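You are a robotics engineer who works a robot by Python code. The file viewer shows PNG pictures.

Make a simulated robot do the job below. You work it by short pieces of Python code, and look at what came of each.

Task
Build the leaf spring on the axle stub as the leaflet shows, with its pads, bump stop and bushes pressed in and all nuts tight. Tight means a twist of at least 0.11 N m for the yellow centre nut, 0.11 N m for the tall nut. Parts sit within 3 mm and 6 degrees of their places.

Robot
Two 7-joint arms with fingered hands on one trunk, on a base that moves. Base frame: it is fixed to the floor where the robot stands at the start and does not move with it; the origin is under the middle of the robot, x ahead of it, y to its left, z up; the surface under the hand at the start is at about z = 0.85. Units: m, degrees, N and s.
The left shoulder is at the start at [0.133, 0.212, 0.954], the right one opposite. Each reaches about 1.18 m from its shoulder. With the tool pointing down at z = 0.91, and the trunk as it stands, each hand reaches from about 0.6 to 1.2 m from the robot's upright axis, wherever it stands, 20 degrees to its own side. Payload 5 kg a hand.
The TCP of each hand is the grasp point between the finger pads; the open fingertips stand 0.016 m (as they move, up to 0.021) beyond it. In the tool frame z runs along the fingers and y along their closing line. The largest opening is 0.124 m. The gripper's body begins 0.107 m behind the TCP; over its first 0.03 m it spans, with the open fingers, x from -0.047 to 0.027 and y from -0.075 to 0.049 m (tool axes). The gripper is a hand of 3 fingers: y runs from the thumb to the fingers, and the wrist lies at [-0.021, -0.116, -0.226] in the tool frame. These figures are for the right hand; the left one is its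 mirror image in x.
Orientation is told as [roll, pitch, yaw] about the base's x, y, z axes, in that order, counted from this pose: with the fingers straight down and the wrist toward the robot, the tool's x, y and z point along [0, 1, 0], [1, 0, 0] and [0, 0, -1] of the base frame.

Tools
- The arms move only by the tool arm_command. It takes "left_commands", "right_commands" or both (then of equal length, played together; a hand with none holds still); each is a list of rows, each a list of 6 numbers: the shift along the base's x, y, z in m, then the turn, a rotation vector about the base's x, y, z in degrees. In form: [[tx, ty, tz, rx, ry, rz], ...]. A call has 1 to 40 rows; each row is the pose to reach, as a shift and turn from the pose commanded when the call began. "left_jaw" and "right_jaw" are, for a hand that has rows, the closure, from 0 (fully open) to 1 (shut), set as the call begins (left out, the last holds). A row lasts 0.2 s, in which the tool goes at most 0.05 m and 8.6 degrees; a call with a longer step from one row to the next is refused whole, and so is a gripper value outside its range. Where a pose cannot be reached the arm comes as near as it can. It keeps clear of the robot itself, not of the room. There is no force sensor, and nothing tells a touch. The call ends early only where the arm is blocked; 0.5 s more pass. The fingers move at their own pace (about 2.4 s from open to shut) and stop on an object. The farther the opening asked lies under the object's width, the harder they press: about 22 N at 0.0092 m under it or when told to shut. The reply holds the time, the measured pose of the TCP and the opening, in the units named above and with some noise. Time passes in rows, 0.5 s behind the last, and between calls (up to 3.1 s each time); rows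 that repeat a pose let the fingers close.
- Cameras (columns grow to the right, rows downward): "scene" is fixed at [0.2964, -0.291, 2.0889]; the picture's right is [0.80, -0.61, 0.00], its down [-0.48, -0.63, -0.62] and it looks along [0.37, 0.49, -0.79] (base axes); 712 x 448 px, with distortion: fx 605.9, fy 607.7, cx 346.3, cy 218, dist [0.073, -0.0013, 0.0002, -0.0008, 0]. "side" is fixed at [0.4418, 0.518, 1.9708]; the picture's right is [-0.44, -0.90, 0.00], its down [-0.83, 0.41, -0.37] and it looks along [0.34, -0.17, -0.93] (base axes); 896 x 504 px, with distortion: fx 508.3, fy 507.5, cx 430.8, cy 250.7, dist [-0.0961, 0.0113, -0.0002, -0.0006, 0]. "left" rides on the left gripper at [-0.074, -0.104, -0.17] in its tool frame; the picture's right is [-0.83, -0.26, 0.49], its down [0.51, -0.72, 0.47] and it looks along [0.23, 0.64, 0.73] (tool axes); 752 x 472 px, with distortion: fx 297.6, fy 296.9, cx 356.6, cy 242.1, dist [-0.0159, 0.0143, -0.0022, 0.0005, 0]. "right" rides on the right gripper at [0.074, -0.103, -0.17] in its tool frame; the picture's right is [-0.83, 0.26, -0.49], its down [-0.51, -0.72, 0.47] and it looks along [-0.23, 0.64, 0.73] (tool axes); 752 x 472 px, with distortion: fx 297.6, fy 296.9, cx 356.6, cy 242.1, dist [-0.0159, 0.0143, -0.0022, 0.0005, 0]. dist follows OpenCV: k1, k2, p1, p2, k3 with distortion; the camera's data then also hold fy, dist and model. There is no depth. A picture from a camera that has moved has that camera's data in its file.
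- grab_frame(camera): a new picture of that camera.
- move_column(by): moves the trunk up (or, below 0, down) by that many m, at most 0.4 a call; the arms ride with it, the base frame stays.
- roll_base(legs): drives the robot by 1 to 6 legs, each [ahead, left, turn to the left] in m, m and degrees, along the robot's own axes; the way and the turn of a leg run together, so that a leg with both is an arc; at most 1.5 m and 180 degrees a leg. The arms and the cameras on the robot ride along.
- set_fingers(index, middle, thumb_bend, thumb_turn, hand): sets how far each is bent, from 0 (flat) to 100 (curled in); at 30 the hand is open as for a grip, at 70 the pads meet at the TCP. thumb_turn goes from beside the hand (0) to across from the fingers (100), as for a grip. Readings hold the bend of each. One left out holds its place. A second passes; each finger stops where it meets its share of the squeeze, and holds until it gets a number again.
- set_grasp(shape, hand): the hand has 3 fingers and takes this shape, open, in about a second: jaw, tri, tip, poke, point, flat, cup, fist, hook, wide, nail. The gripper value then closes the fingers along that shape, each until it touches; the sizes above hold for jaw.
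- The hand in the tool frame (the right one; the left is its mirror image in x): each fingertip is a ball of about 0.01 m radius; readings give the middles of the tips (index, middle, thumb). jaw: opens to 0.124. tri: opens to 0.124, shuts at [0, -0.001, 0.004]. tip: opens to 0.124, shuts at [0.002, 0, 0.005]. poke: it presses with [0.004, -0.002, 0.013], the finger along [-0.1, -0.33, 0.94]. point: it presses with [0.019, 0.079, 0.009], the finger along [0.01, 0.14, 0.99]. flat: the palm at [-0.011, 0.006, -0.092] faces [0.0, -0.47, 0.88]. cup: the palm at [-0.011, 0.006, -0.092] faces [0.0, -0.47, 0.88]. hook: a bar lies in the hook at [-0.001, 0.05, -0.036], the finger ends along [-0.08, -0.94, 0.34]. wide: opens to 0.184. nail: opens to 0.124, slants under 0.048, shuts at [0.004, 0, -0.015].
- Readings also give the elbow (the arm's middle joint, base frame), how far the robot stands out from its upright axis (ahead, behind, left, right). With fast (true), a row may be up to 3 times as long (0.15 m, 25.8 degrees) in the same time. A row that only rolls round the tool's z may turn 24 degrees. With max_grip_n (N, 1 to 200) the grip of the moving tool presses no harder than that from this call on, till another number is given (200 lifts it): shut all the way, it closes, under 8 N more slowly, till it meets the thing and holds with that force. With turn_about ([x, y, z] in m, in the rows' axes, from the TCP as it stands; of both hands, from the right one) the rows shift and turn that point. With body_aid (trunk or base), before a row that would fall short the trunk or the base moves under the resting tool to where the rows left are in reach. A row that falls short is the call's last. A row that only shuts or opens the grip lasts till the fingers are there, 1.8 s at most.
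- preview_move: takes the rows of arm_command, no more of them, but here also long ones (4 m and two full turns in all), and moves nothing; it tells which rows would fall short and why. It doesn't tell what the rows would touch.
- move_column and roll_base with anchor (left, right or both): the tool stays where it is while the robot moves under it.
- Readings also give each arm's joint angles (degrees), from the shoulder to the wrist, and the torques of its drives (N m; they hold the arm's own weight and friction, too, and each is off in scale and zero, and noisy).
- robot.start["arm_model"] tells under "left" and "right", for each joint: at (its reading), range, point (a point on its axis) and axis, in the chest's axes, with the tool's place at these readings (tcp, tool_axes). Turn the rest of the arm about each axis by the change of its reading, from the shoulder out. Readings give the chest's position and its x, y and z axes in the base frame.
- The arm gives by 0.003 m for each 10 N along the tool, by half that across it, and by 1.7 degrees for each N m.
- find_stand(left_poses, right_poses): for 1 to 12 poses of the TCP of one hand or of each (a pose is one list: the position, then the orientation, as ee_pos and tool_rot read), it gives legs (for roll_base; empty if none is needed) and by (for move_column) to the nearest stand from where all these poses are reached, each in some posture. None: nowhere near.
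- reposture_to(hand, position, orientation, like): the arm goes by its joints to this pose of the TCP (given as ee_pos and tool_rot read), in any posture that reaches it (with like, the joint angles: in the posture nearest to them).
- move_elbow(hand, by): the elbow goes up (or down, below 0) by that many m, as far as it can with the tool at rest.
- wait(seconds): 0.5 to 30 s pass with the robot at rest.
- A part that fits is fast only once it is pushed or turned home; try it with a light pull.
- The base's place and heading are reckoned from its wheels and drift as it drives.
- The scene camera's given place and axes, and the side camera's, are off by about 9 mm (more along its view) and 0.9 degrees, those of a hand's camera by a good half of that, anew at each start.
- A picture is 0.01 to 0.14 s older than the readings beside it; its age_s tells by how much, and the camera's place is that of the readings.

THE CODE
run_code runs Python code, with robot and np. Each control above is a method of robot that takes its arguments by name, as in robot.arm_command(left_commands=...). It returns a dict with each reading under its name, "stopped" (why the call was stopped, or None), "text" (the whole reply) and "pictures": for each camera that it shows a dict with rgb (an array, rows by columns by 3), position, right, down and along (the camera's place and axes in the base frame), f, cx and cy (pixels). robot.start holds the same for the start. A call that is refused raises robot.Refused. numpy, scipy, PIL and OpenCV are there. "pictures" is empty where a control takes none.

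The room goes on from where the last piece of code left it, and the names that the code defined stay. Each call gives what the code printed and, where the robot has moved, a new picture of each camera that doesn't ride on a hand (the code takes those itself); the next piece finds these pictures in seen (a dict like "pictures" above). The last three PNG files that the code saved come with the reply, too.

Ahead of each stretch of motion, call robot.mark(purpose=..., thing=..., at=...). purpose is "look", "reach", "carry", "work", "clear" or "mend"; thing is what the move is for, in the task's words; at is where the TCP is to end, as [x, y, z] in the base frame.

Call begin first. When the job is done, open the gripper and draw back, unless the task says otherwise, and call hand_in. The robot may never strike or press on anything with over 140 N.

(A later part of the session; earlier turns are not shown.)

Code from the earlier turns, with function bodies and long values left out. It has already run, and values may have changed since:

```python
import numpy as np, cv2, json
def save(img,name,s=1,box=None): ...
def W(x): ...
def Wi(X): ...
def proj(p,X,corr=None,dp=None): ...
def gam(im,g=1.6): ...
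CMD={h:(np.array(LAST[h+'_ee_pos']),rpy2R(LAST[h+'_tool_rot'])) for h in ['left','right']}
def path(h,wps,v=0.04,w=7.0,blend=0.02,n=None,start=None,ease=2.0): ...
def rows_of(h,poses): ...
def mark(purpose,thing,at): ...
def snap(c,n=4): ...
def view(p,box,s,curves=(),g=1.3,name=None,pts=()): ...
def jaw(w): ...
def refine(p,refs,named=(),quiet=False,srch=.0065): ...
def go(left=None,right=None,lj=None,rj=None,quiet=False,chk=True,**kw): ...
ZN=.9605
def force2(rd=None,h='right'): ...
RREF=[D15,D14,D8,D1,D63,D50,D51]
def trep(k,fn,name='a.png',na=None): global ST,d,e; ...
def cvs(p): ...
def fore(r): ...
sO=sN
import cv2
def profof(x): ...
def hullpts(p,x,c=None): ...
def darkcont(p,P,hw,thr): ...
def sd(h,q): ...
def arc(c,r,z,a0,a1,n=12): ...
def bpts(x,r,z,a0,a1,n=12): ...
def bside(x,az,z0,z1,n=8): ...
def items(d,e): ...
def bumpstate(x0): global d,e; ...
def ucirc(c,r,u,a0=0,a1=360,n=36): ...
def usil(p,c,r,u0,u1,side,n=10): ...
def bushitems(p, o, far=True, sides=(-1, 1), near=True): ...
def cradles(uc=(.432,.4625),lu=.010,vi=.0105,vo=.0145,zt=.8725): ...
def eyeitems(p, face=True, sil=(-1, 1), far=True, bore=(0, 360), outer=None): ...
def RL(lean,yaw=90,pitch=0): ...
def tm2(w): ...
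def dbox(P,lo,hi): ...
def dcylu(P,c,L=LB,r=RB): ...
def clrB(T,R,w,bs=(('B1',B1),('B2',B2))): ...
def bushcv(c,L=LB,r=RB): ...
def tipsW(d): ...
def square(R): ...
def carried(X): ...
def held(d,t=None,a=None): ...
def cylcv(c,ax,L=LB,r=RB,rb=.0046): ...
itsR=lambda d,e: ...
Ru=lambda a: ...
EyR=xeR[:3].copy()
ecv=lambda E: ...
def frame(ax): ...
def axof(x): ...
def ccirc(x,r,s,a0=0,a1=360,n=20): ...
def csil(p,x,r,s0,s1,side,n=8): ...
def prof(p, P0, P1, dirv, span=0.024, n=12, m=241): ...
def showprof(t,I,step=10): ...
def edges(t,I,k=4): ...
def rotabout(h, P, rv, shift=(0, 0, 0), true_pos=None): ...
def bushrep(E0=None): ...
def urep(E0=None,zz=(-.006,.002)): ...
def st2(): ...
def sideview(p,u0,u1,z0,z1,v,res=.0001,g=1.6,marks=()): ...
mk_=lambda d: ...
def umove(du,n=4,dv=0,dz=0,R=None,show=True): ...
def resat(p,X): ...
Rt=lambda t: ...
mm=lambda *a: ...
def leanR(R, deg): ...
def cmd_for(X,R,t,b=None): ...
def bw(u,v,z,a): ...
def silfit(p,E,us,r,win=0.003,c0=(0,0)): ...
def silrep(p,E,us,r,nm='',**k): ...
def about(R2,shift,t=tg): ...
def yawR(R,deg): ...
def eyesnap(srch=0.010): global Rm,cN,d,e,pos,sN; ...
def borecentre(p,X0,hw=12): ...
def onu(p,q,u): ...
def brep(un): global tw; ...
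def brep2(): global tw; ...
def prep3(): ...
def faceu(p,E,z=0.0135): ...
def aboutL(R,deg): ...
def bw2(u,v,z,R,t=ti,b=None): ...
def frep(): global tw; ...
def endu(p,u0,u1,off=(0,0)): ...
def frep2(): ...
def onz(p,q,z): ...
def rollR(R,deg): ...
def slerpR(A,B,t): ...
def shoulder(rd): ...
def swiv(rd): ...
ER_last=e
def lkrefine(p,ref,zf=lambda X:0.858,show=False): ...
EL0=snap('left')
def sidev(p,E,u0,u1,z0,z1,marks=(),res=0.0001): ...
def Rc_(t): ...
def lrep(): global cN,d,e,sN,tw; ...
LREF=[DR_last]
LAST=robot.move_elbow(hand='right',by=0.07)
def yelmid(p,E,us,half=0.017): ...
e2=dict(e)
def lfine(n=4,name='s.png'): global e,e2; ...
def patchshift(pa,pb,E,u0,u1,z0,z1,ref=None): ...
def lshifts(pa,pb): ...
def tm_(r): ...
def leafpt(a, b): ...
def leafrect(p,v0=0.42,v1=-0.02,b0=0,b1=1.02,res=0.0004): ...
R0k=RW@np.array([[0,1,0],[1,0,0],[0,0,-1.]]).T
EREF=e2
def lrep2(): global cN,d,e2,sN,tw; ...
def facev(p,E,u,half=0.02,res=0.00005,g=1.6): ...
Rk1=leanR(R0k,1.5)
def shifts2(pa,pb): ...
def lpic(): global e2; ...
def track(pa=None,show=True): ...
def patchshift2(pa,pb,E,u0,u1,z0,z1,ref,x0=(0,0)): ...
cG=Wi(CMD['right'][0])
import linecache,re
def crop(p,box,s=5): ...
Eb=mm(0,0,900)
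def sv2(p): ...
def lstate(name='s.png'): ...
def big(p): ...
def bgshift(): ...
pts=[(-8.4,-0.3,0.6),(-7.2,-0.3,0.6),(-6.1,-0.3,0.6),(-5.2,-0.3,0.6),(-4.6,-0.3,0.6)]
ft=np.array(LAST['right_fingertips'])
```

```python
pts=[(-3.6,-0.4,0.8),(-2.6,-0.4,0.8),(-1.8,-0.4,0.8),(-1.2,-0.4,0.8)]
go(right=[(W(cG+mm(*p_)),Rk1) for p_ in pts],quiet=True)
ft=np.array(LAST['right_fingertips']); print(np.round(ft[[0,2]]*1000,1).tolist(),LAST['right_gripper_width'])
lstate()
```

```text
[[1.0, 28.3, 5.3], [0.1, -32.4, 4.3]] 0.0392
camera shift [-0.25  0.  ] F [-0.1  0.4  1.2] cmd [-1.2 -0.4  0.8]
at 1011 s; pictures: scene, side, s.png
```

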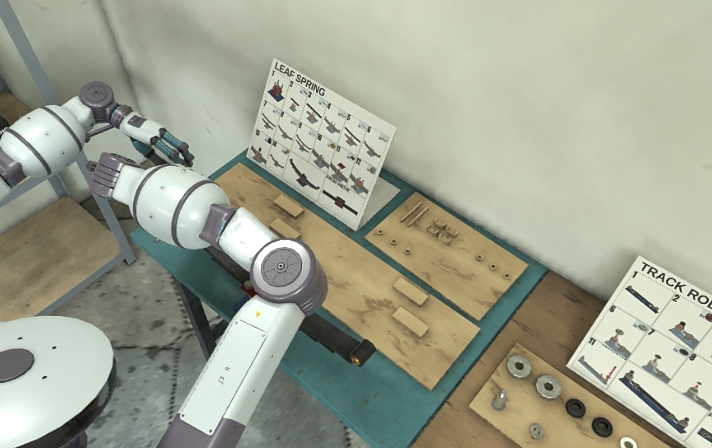

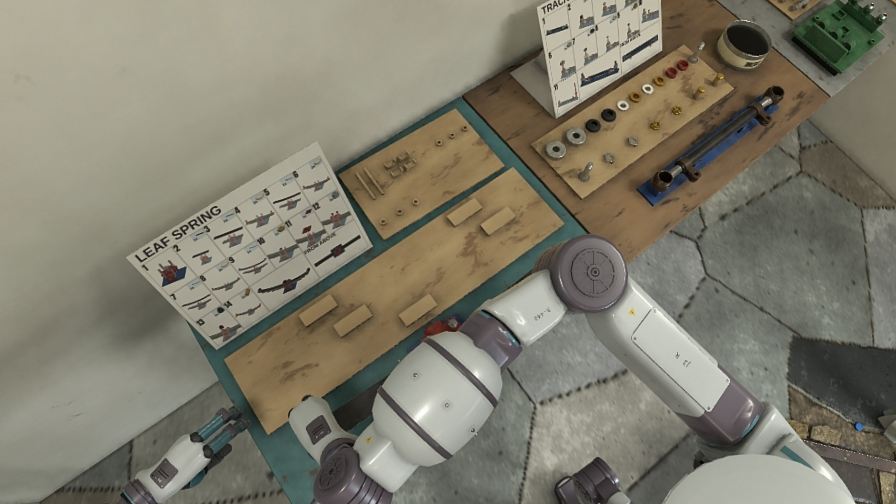

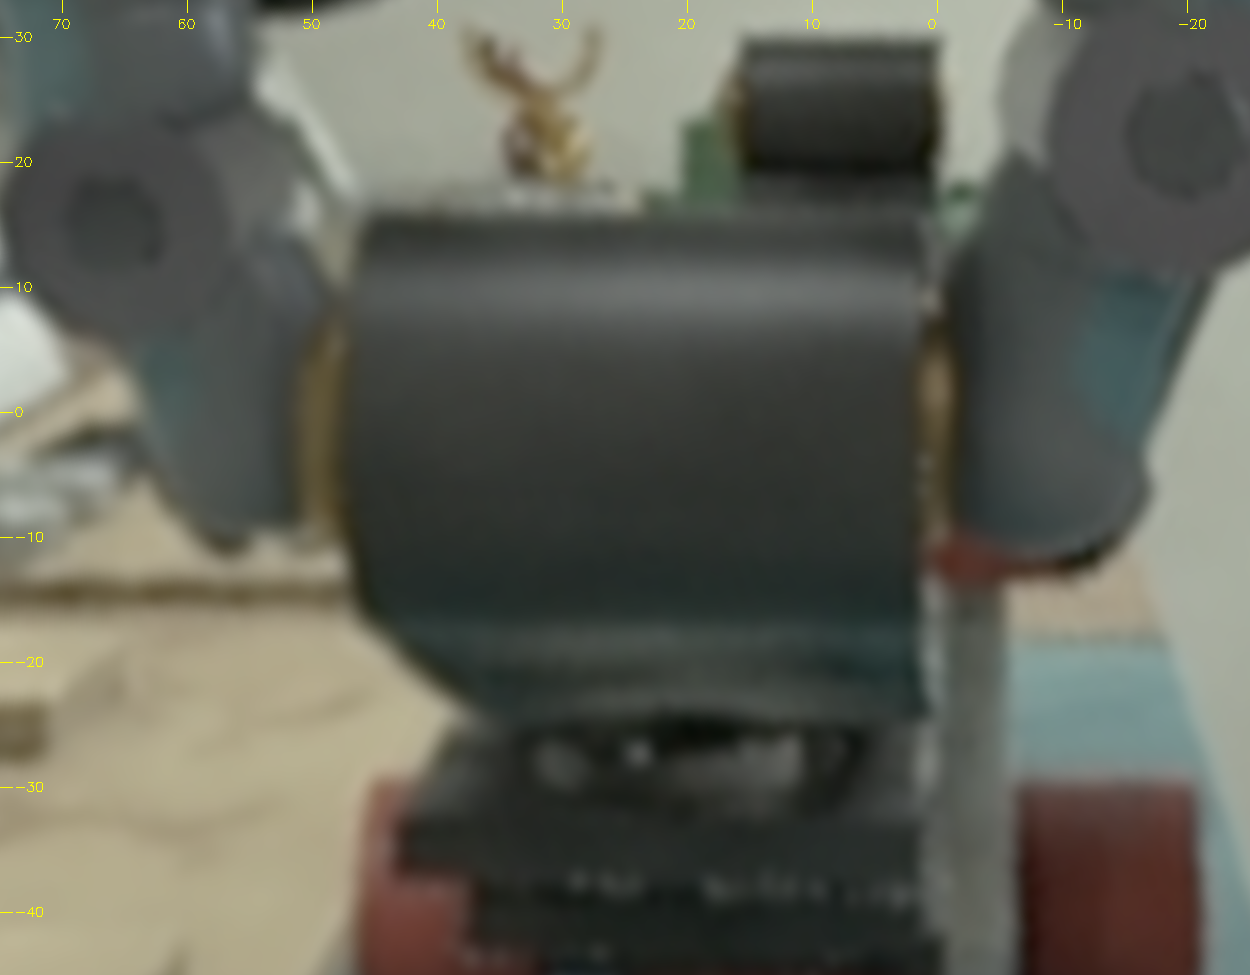

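```python
c0=Wi(CMD['right'][0])
mark('clear','left bush',c0+mm(-5,0,70))
rows=[CMD['right']]*3+path('right',[(c0+mm(0,0,35),Rk1),(c0+mm(-5,0,70),Rk1)],v=0.025,blend=0.005)
go(right=rows,rj=jaw(.075),quiet=True)
lstate()
d=snap('right'); save(d['rgb'],'a.png')
```

```text
camera shift [ 0.195 -0.275] F [ 0.1 -0.1  0.3] cmd [-6.2 -0.4 70.8]
at 1014 s; pictures: scene, side, s.png, a.png
```

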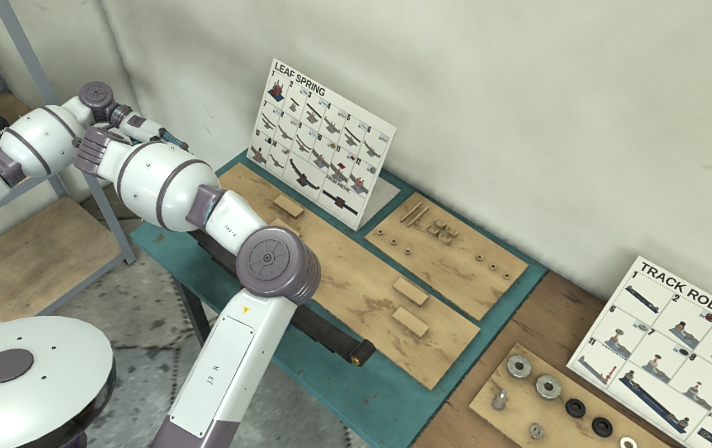

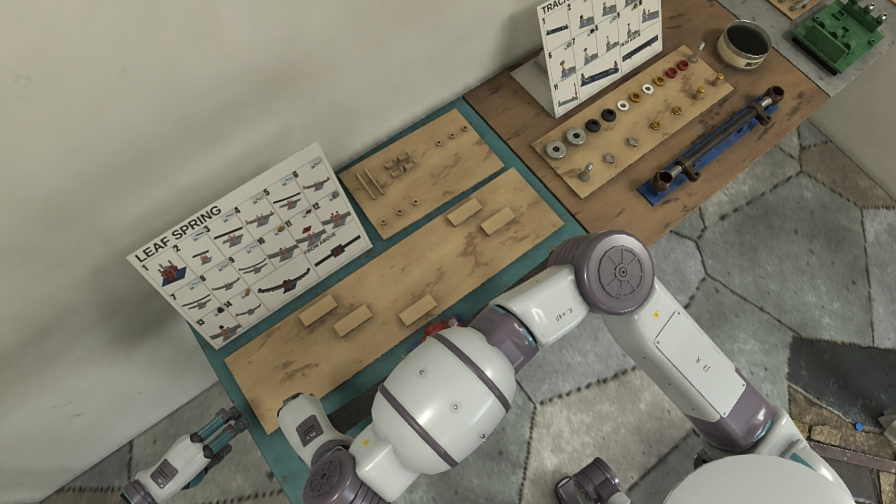

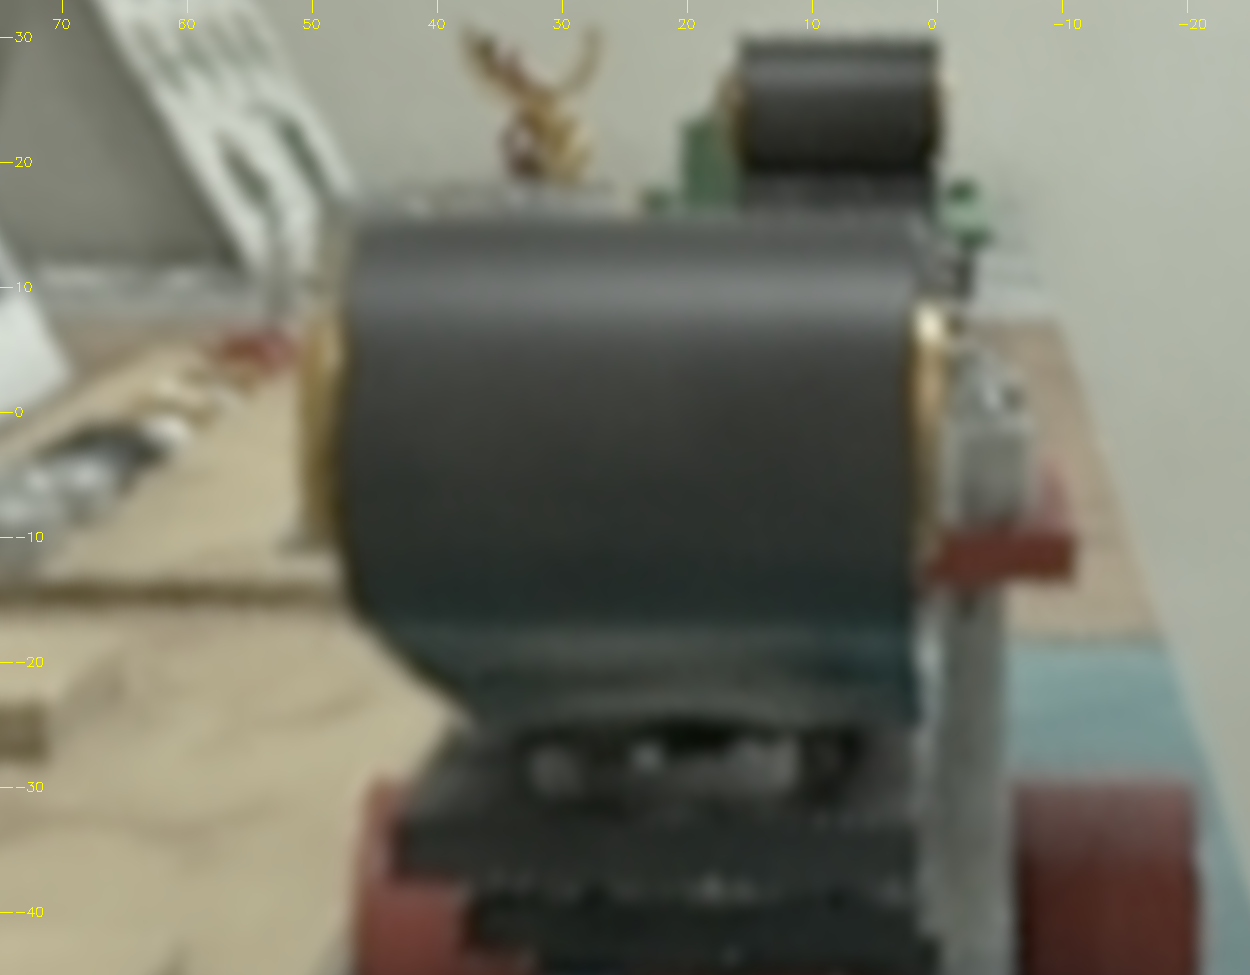

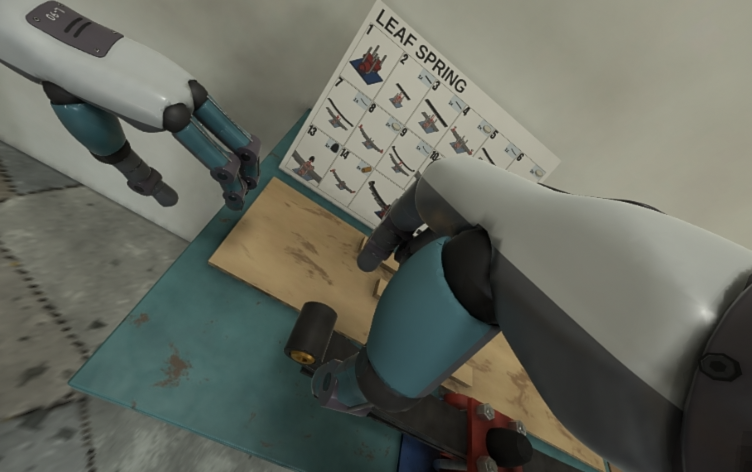

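```python
tgt=mm(-25,-60,1075)
mark('clear','leaf spring',mm(-130,-360,1085))
rows=path('right',[(mm(-15,200,1078),R0k),(tgt,R0k)],v=0.04,blend=0.03)
go(right=rows,quiet=True); print(force2(),fore(LAST))
d=snap('right'); refine(d,RREF+LREF,srch=0.012)
ds=[snap('right') for _ in range(4)]; dF=dict(d); dF['rgb']=np.mean([x['rgb'].astype(float) for x in ds],0)
save(d['rgb'],'a.png')
c=proj(d,W(np.array([mm(0,-4,955)])))[0]; view(dF,(c[0]-80,c[1]-70,c[0]+80,c[1]+70),6,g=1.6,name='b.png')
```

```text
[-0.9 -0.3  1. ] (array([-152., -528., 1266.]), array([-145.,  -86., 1300.]), array([ 0.299,  0.494, -0.021]))
right refined n 90 / 97 dp [-0.6  0.7 -0.9] [-0.03 -0.03  0.1 ] med res 0.17
at 1016 s; pictures: scene, side, a.png, b.png
```

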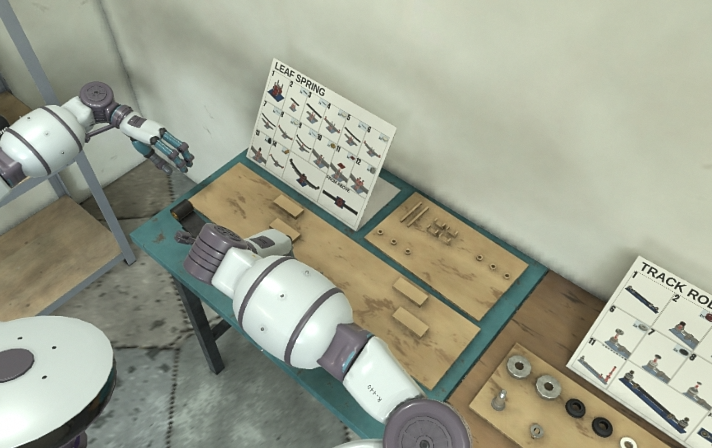

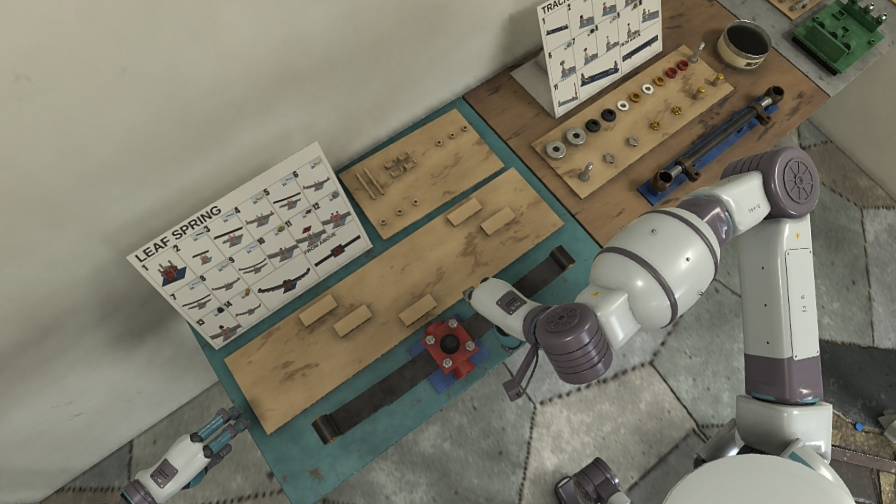

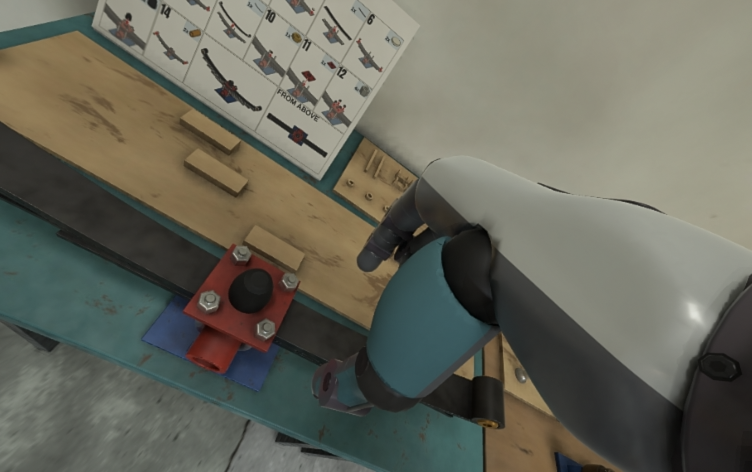

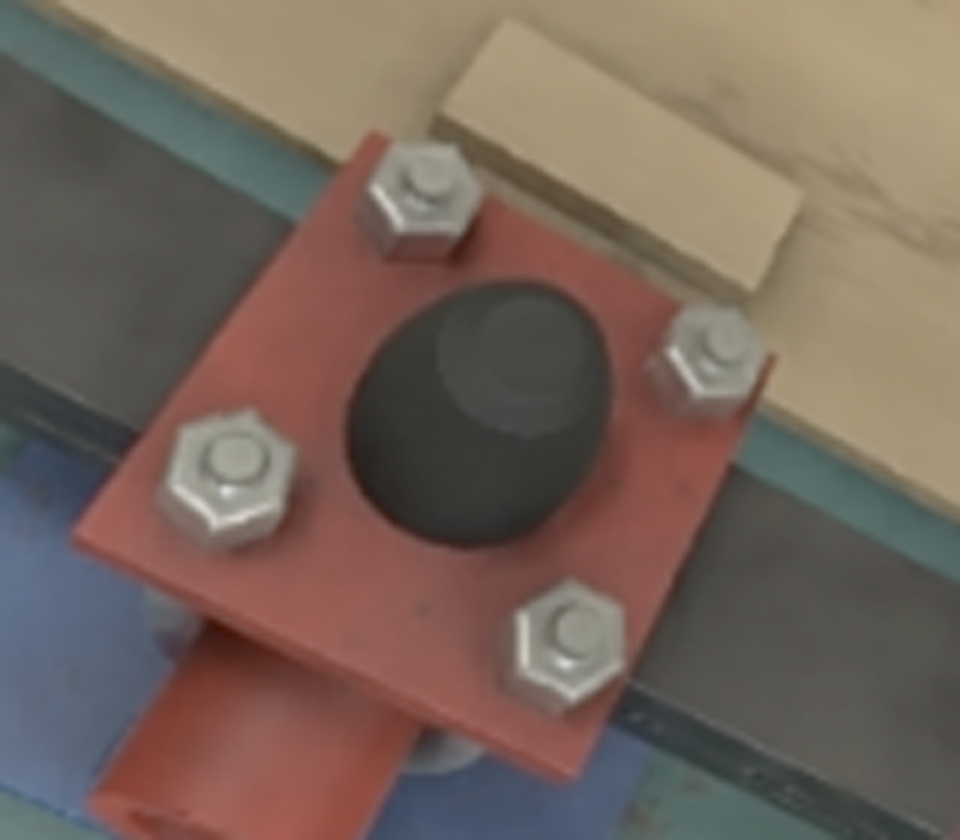

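```python
def topv(p,z,c=(0.001,-0.004),half=0.055,res=0.00022):
    V,U=np.meshgrid(np.arange(half,-half,-res),np.arange(half,-half,-res))
    uv=proj(p,W(np.c_[U.ravel()+c[0],V.ravel()+c[1],np.full(V.size,z)])).reshape(V.shape+(2,)).astype(np.float32)
    return cv2.remap(np.clip(gam(p['rgb'],1.4),0,255).astype(np.uint8),uv[...,0],uv[...,1],cv2.INTER_LANCZOS4)
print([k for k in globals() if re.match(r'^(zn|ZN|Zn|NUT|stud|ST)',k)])
cand=[]
for k in ['TB1','TB2','TG1','TG2','TG3','DE1','EE1','TG4','TG5','DE2','EE2','DW0','EW0','ER_last','DR_last','TG6','TG7','E66','E67','e_old','D65','E65','sO']:
    p=globals()[k]; X=W(np.array([mm(1,-4,960)])); 
    if (X[0]-np.array(p['position']))@np.array(p['along'])<0.03: continue
    uv=proj(p,X)[0]; H,Wd=p['rgb'].shape[:2]
    if 30<uv[0]<Wd-30 and 30<uv[1]<H-30: cand.append(k)
print(cand)
ims=[cv2.resize(topv(globals()[k],0.960),(250,250),interpolation=cv2.INTER_AREA) for k in cand]
for im,k in zip(ims,cand): cv2.putText(im,k,(3,14),0,.5,(255,255,0),1)
while len(ims)%5: ims.append(ims[0]*0)
save(np.vstack([np.hstack(ims[i:i+5]) for i in range(0,len(ims),5)]),'a.png')
```

```text
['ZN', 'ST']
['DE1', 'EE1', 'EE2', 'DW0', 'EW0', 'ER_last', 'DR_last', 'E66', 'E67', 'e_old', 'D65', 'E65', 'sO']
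at 1016 s; pictures: a.png
```

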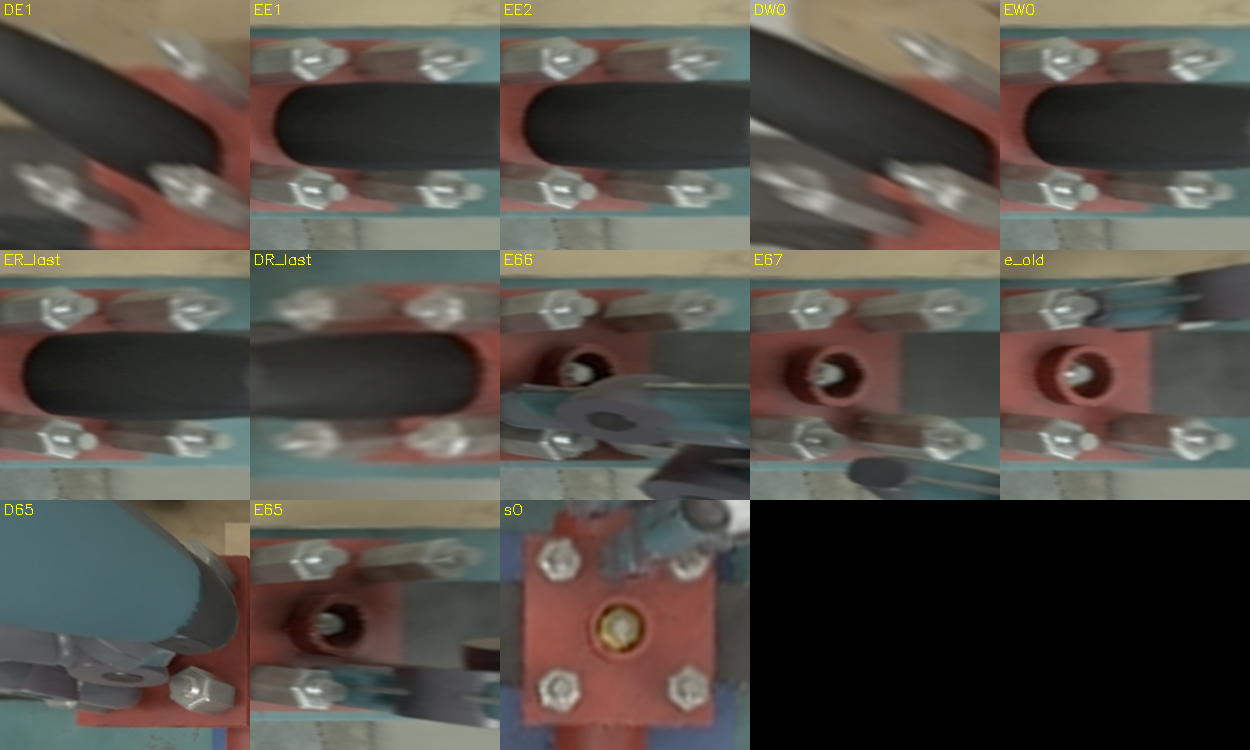

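```python
print(ZN,ST)
sN=snap('side'); ss=[snap('side') for _ in range(6)]; sM=dict(sO); sM['rgb']=np.mean([x['rgb'].astype(float) for x in ss],0)
zt=ZN if np.isscalar(ZN) else 0.958
save(np.vstack([np.hstack([topv(sO,zt),topv(sM,zt)]),np.hstack([topv(ER_last,zt),topv(dF,zt)])]),'a.png')
lpic()
ER0=EyR+mm(1.6,0,0)
a=sidev(e2,ER0,-.02,.065,-.025,.025,res=0.00014); b=sidev(dF,ER0,-.02,.065,-.025,.025,res=0.00014); c_=sidev(EL0,ER0,-.02,.065,-.025,.025,res=0.00014)
def topE(p,E): 
    U,V=np.meshgrid(np.arange(.065,-.02,-.00014),np.arange(-.025,.025,.00014))
    uv=proj(p,W(np.c_[U.ravel()+E[0],V.ravel()+E[1],np.full(U.size,E[2])])).reshape(U.shape+(2,)).astype(np.float32)
    return cv2.remap(np.clip(gam(p['rgb'],1.6),0,255).astype(np.uint8),uv[...,0],uv[...,1],cv2.INTER_LANCZOS4)
t_=topE(sM,ER0)
save(np.vstack([np.hstack([c_,a]),np.hstack([b,t_[:b.shape[0],:b.shape[1]]])]),'b.png')
```

```text
0.9605 {'a': np.float64(55.0), 'lag': np.float64(1.0), 'tau': np.float64(0.279396801840864), 'N': np.float64(37.45702405140417), 'Fs': np.float64(12.970017103910006), 's': np.float64(0.0076106878083507966), 'n': np.float64(0.01618500323653282), 'z': np.float64(0.9581573148340401), 'sc': np.float64(1.8)}
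at 1016 s; pictures: a.png, b.png
```

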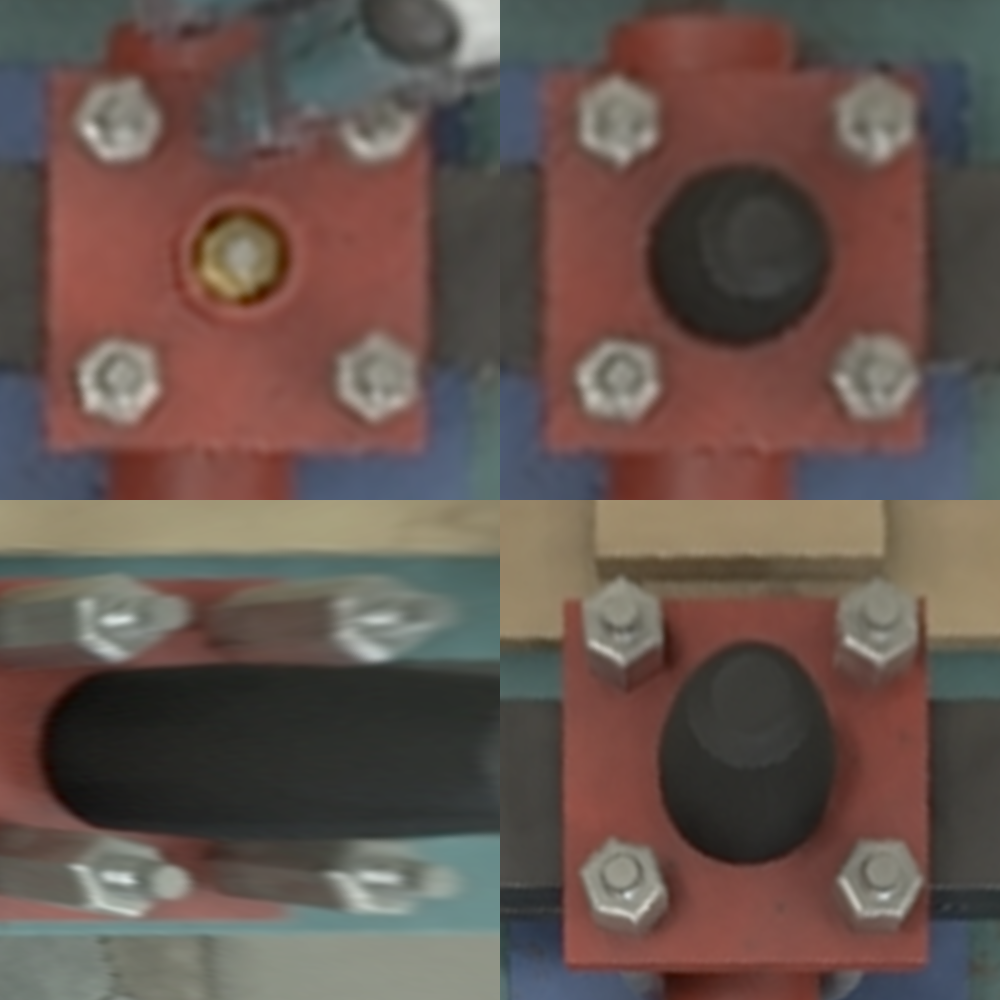

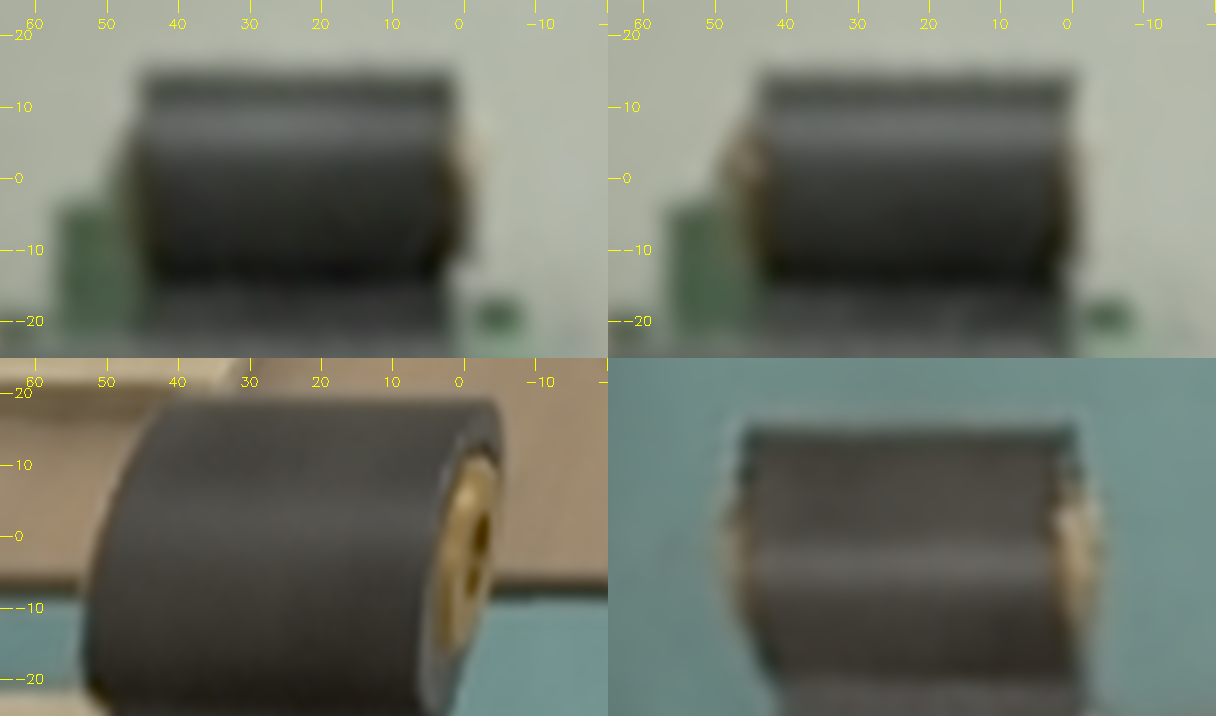

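```python
tgt=mm(-150,-200,1090)
mark('clear','leaf spring',tgt)
rows=path('right',[(tgt,R0k)],v=0.035)
go(right=rows,rj=0.0,max_grip_n=200,quiet=True); print(force2(),fore(LAST),LAST['stopped'])
d=snap('right'); save(d['rgb'],'a.png')
lstate()
sN=snap('side'); c=proj(sN,W(np.array([mm(0,-4,960)])))[0]; view(sN,(c[0]-160,c[1]-125,c[0]+160,c[1]+125),4,g=1.4,name='b.png')
```

```text
Traceback (most recent call last):
  File "code664", line 5, in <module>
    go(right=rows,rj=0.0,max_grip_n=200,quiet=True); print(force2(),fore(LAST),LAST['stopped'])
    ~~^^^^^^^^^^^^^^^^^^^^^^^^^^^^^^^^^^^^^^^^^^^^^
  File "code189", line 8, in go
    if 'every row is in reach' not in t: raise RuntimeError(t)
                                         ^^^^^^^^^^^^^^^^^^^^^
RuntimeError: right hand would fall short: row 6, 7, 8 (row 6: joint 4 at its end (1 is at the shoulder); short by 0.007 m and 0.0 degrees; the last pose is in reach with the trunk moved by -0.05 m; with body_aid the robot looks for a place from which the rows are in reach)
right fingertips at the last pose, as now bent (base frame): [[0.541, 0.182, 1.086], [0.493, 0.16, 1.148], [0.446, 0.164, 1.087]]
at 1016 s; pictures: scene, side
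```

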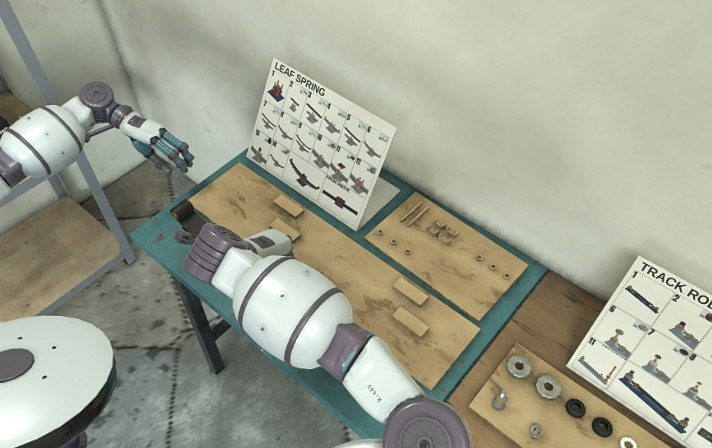

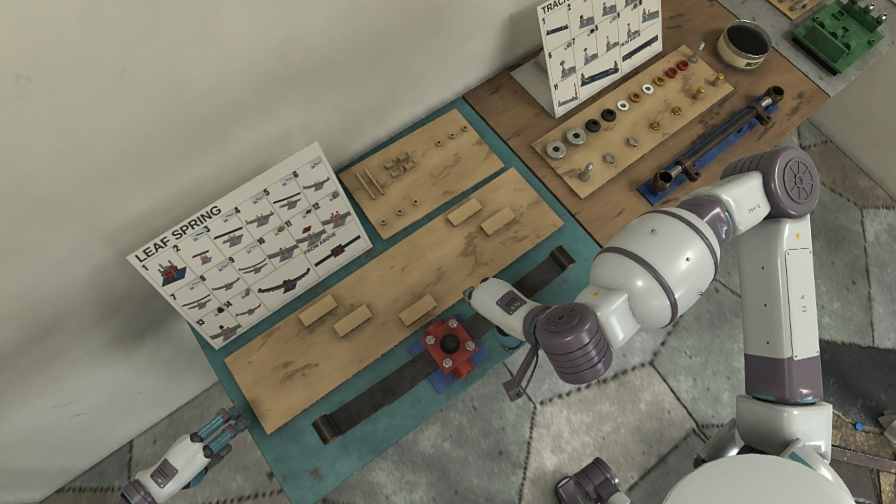

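```python
for tgt in [mm(-90,-130,1150),mm(-70,-110,1160),mm(-50,-90,1170)]:
    rows=path('right',[(tgt,R0k)],v=0.035)
    if 'every row is in reach' in robot.preview_move(right_commands=rows_of('right',rows))['text']: break
print(tgt)
mark('clear','leaf spring',tgt)
go(right=rows,rj=0.0,max_grip_n=200,quiet=True); print(force2(),fore(LAST),LAST['stopped'])
d=snap('right'); save(d['rgb'],'a.png')
lstate()
sN=snap('side'); c=proj(sN,W(np.array([mm(0,-4,960)])))[0]; view(sN,(c[0]-160,c[1]-125,c[0]+160,c[1]+125),4,g=1.4,name='b.png')
```

```text
[-0.09 -0.13  1.15]
[-1.3 -0.6  1.8] (array([-211., -590., 1292.]), array([-210., -157., 1375.]), array([ 0.379,  0.543, -0.021])) None
camera shift [-0.19   0.155] F [-1.3 -0.6  1.8] cmd [ -94.9 -414.7  154. ]
at 1023 s; pictures: scene, side, a.png, s.png, b.png
```

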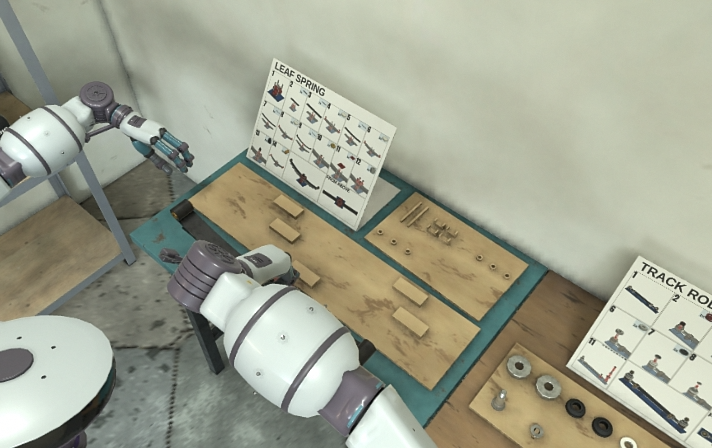

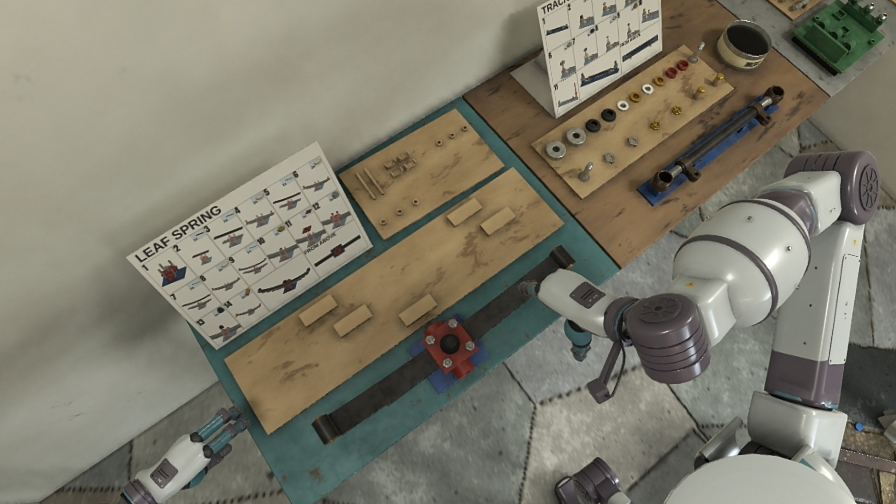

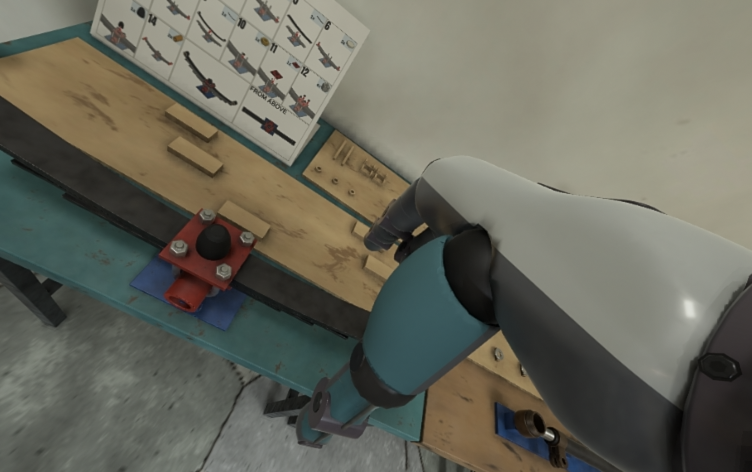

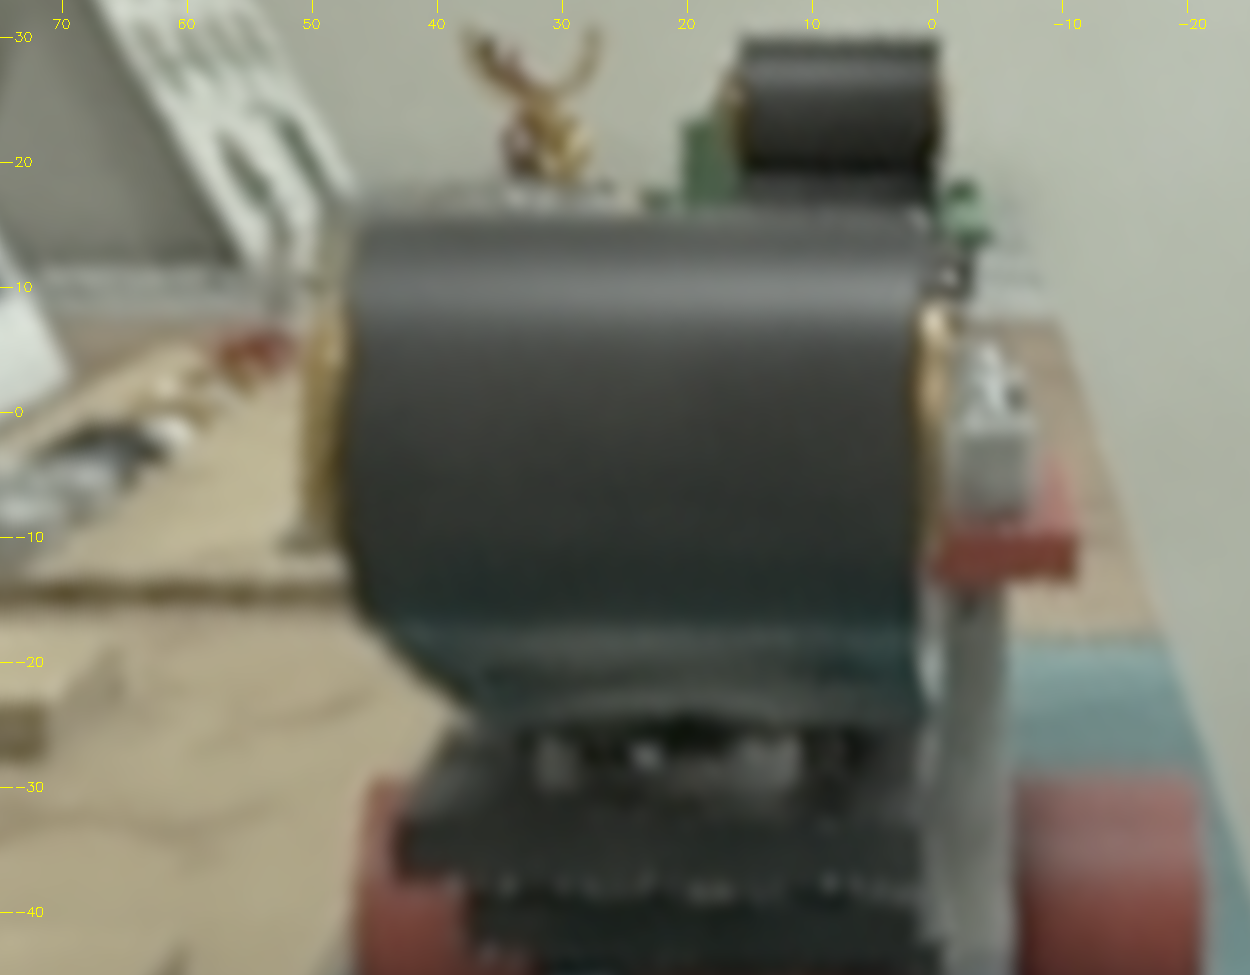

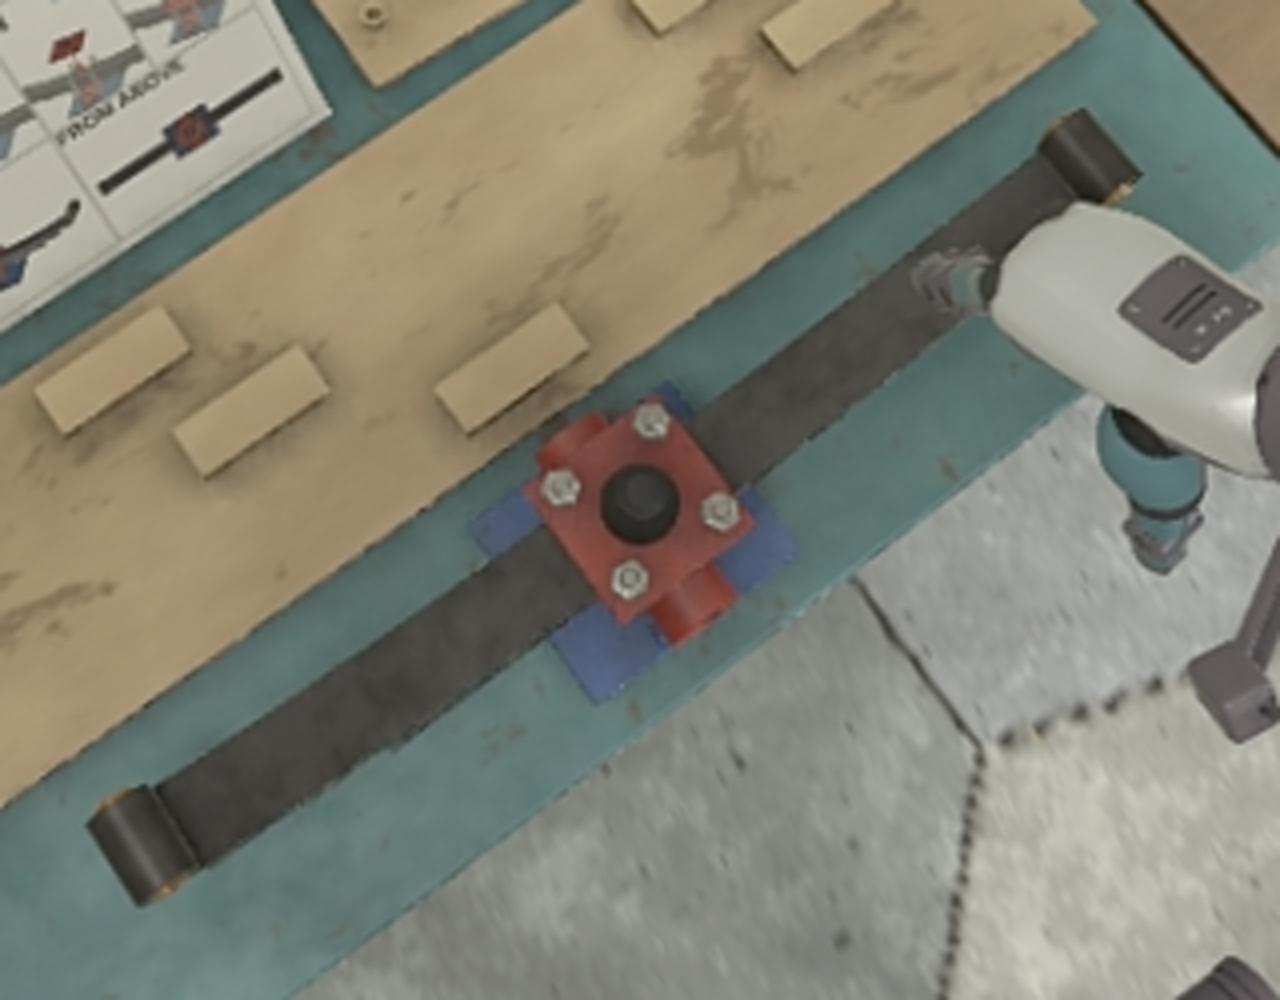

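Request:
hand_in()

```text
Handed in.
```

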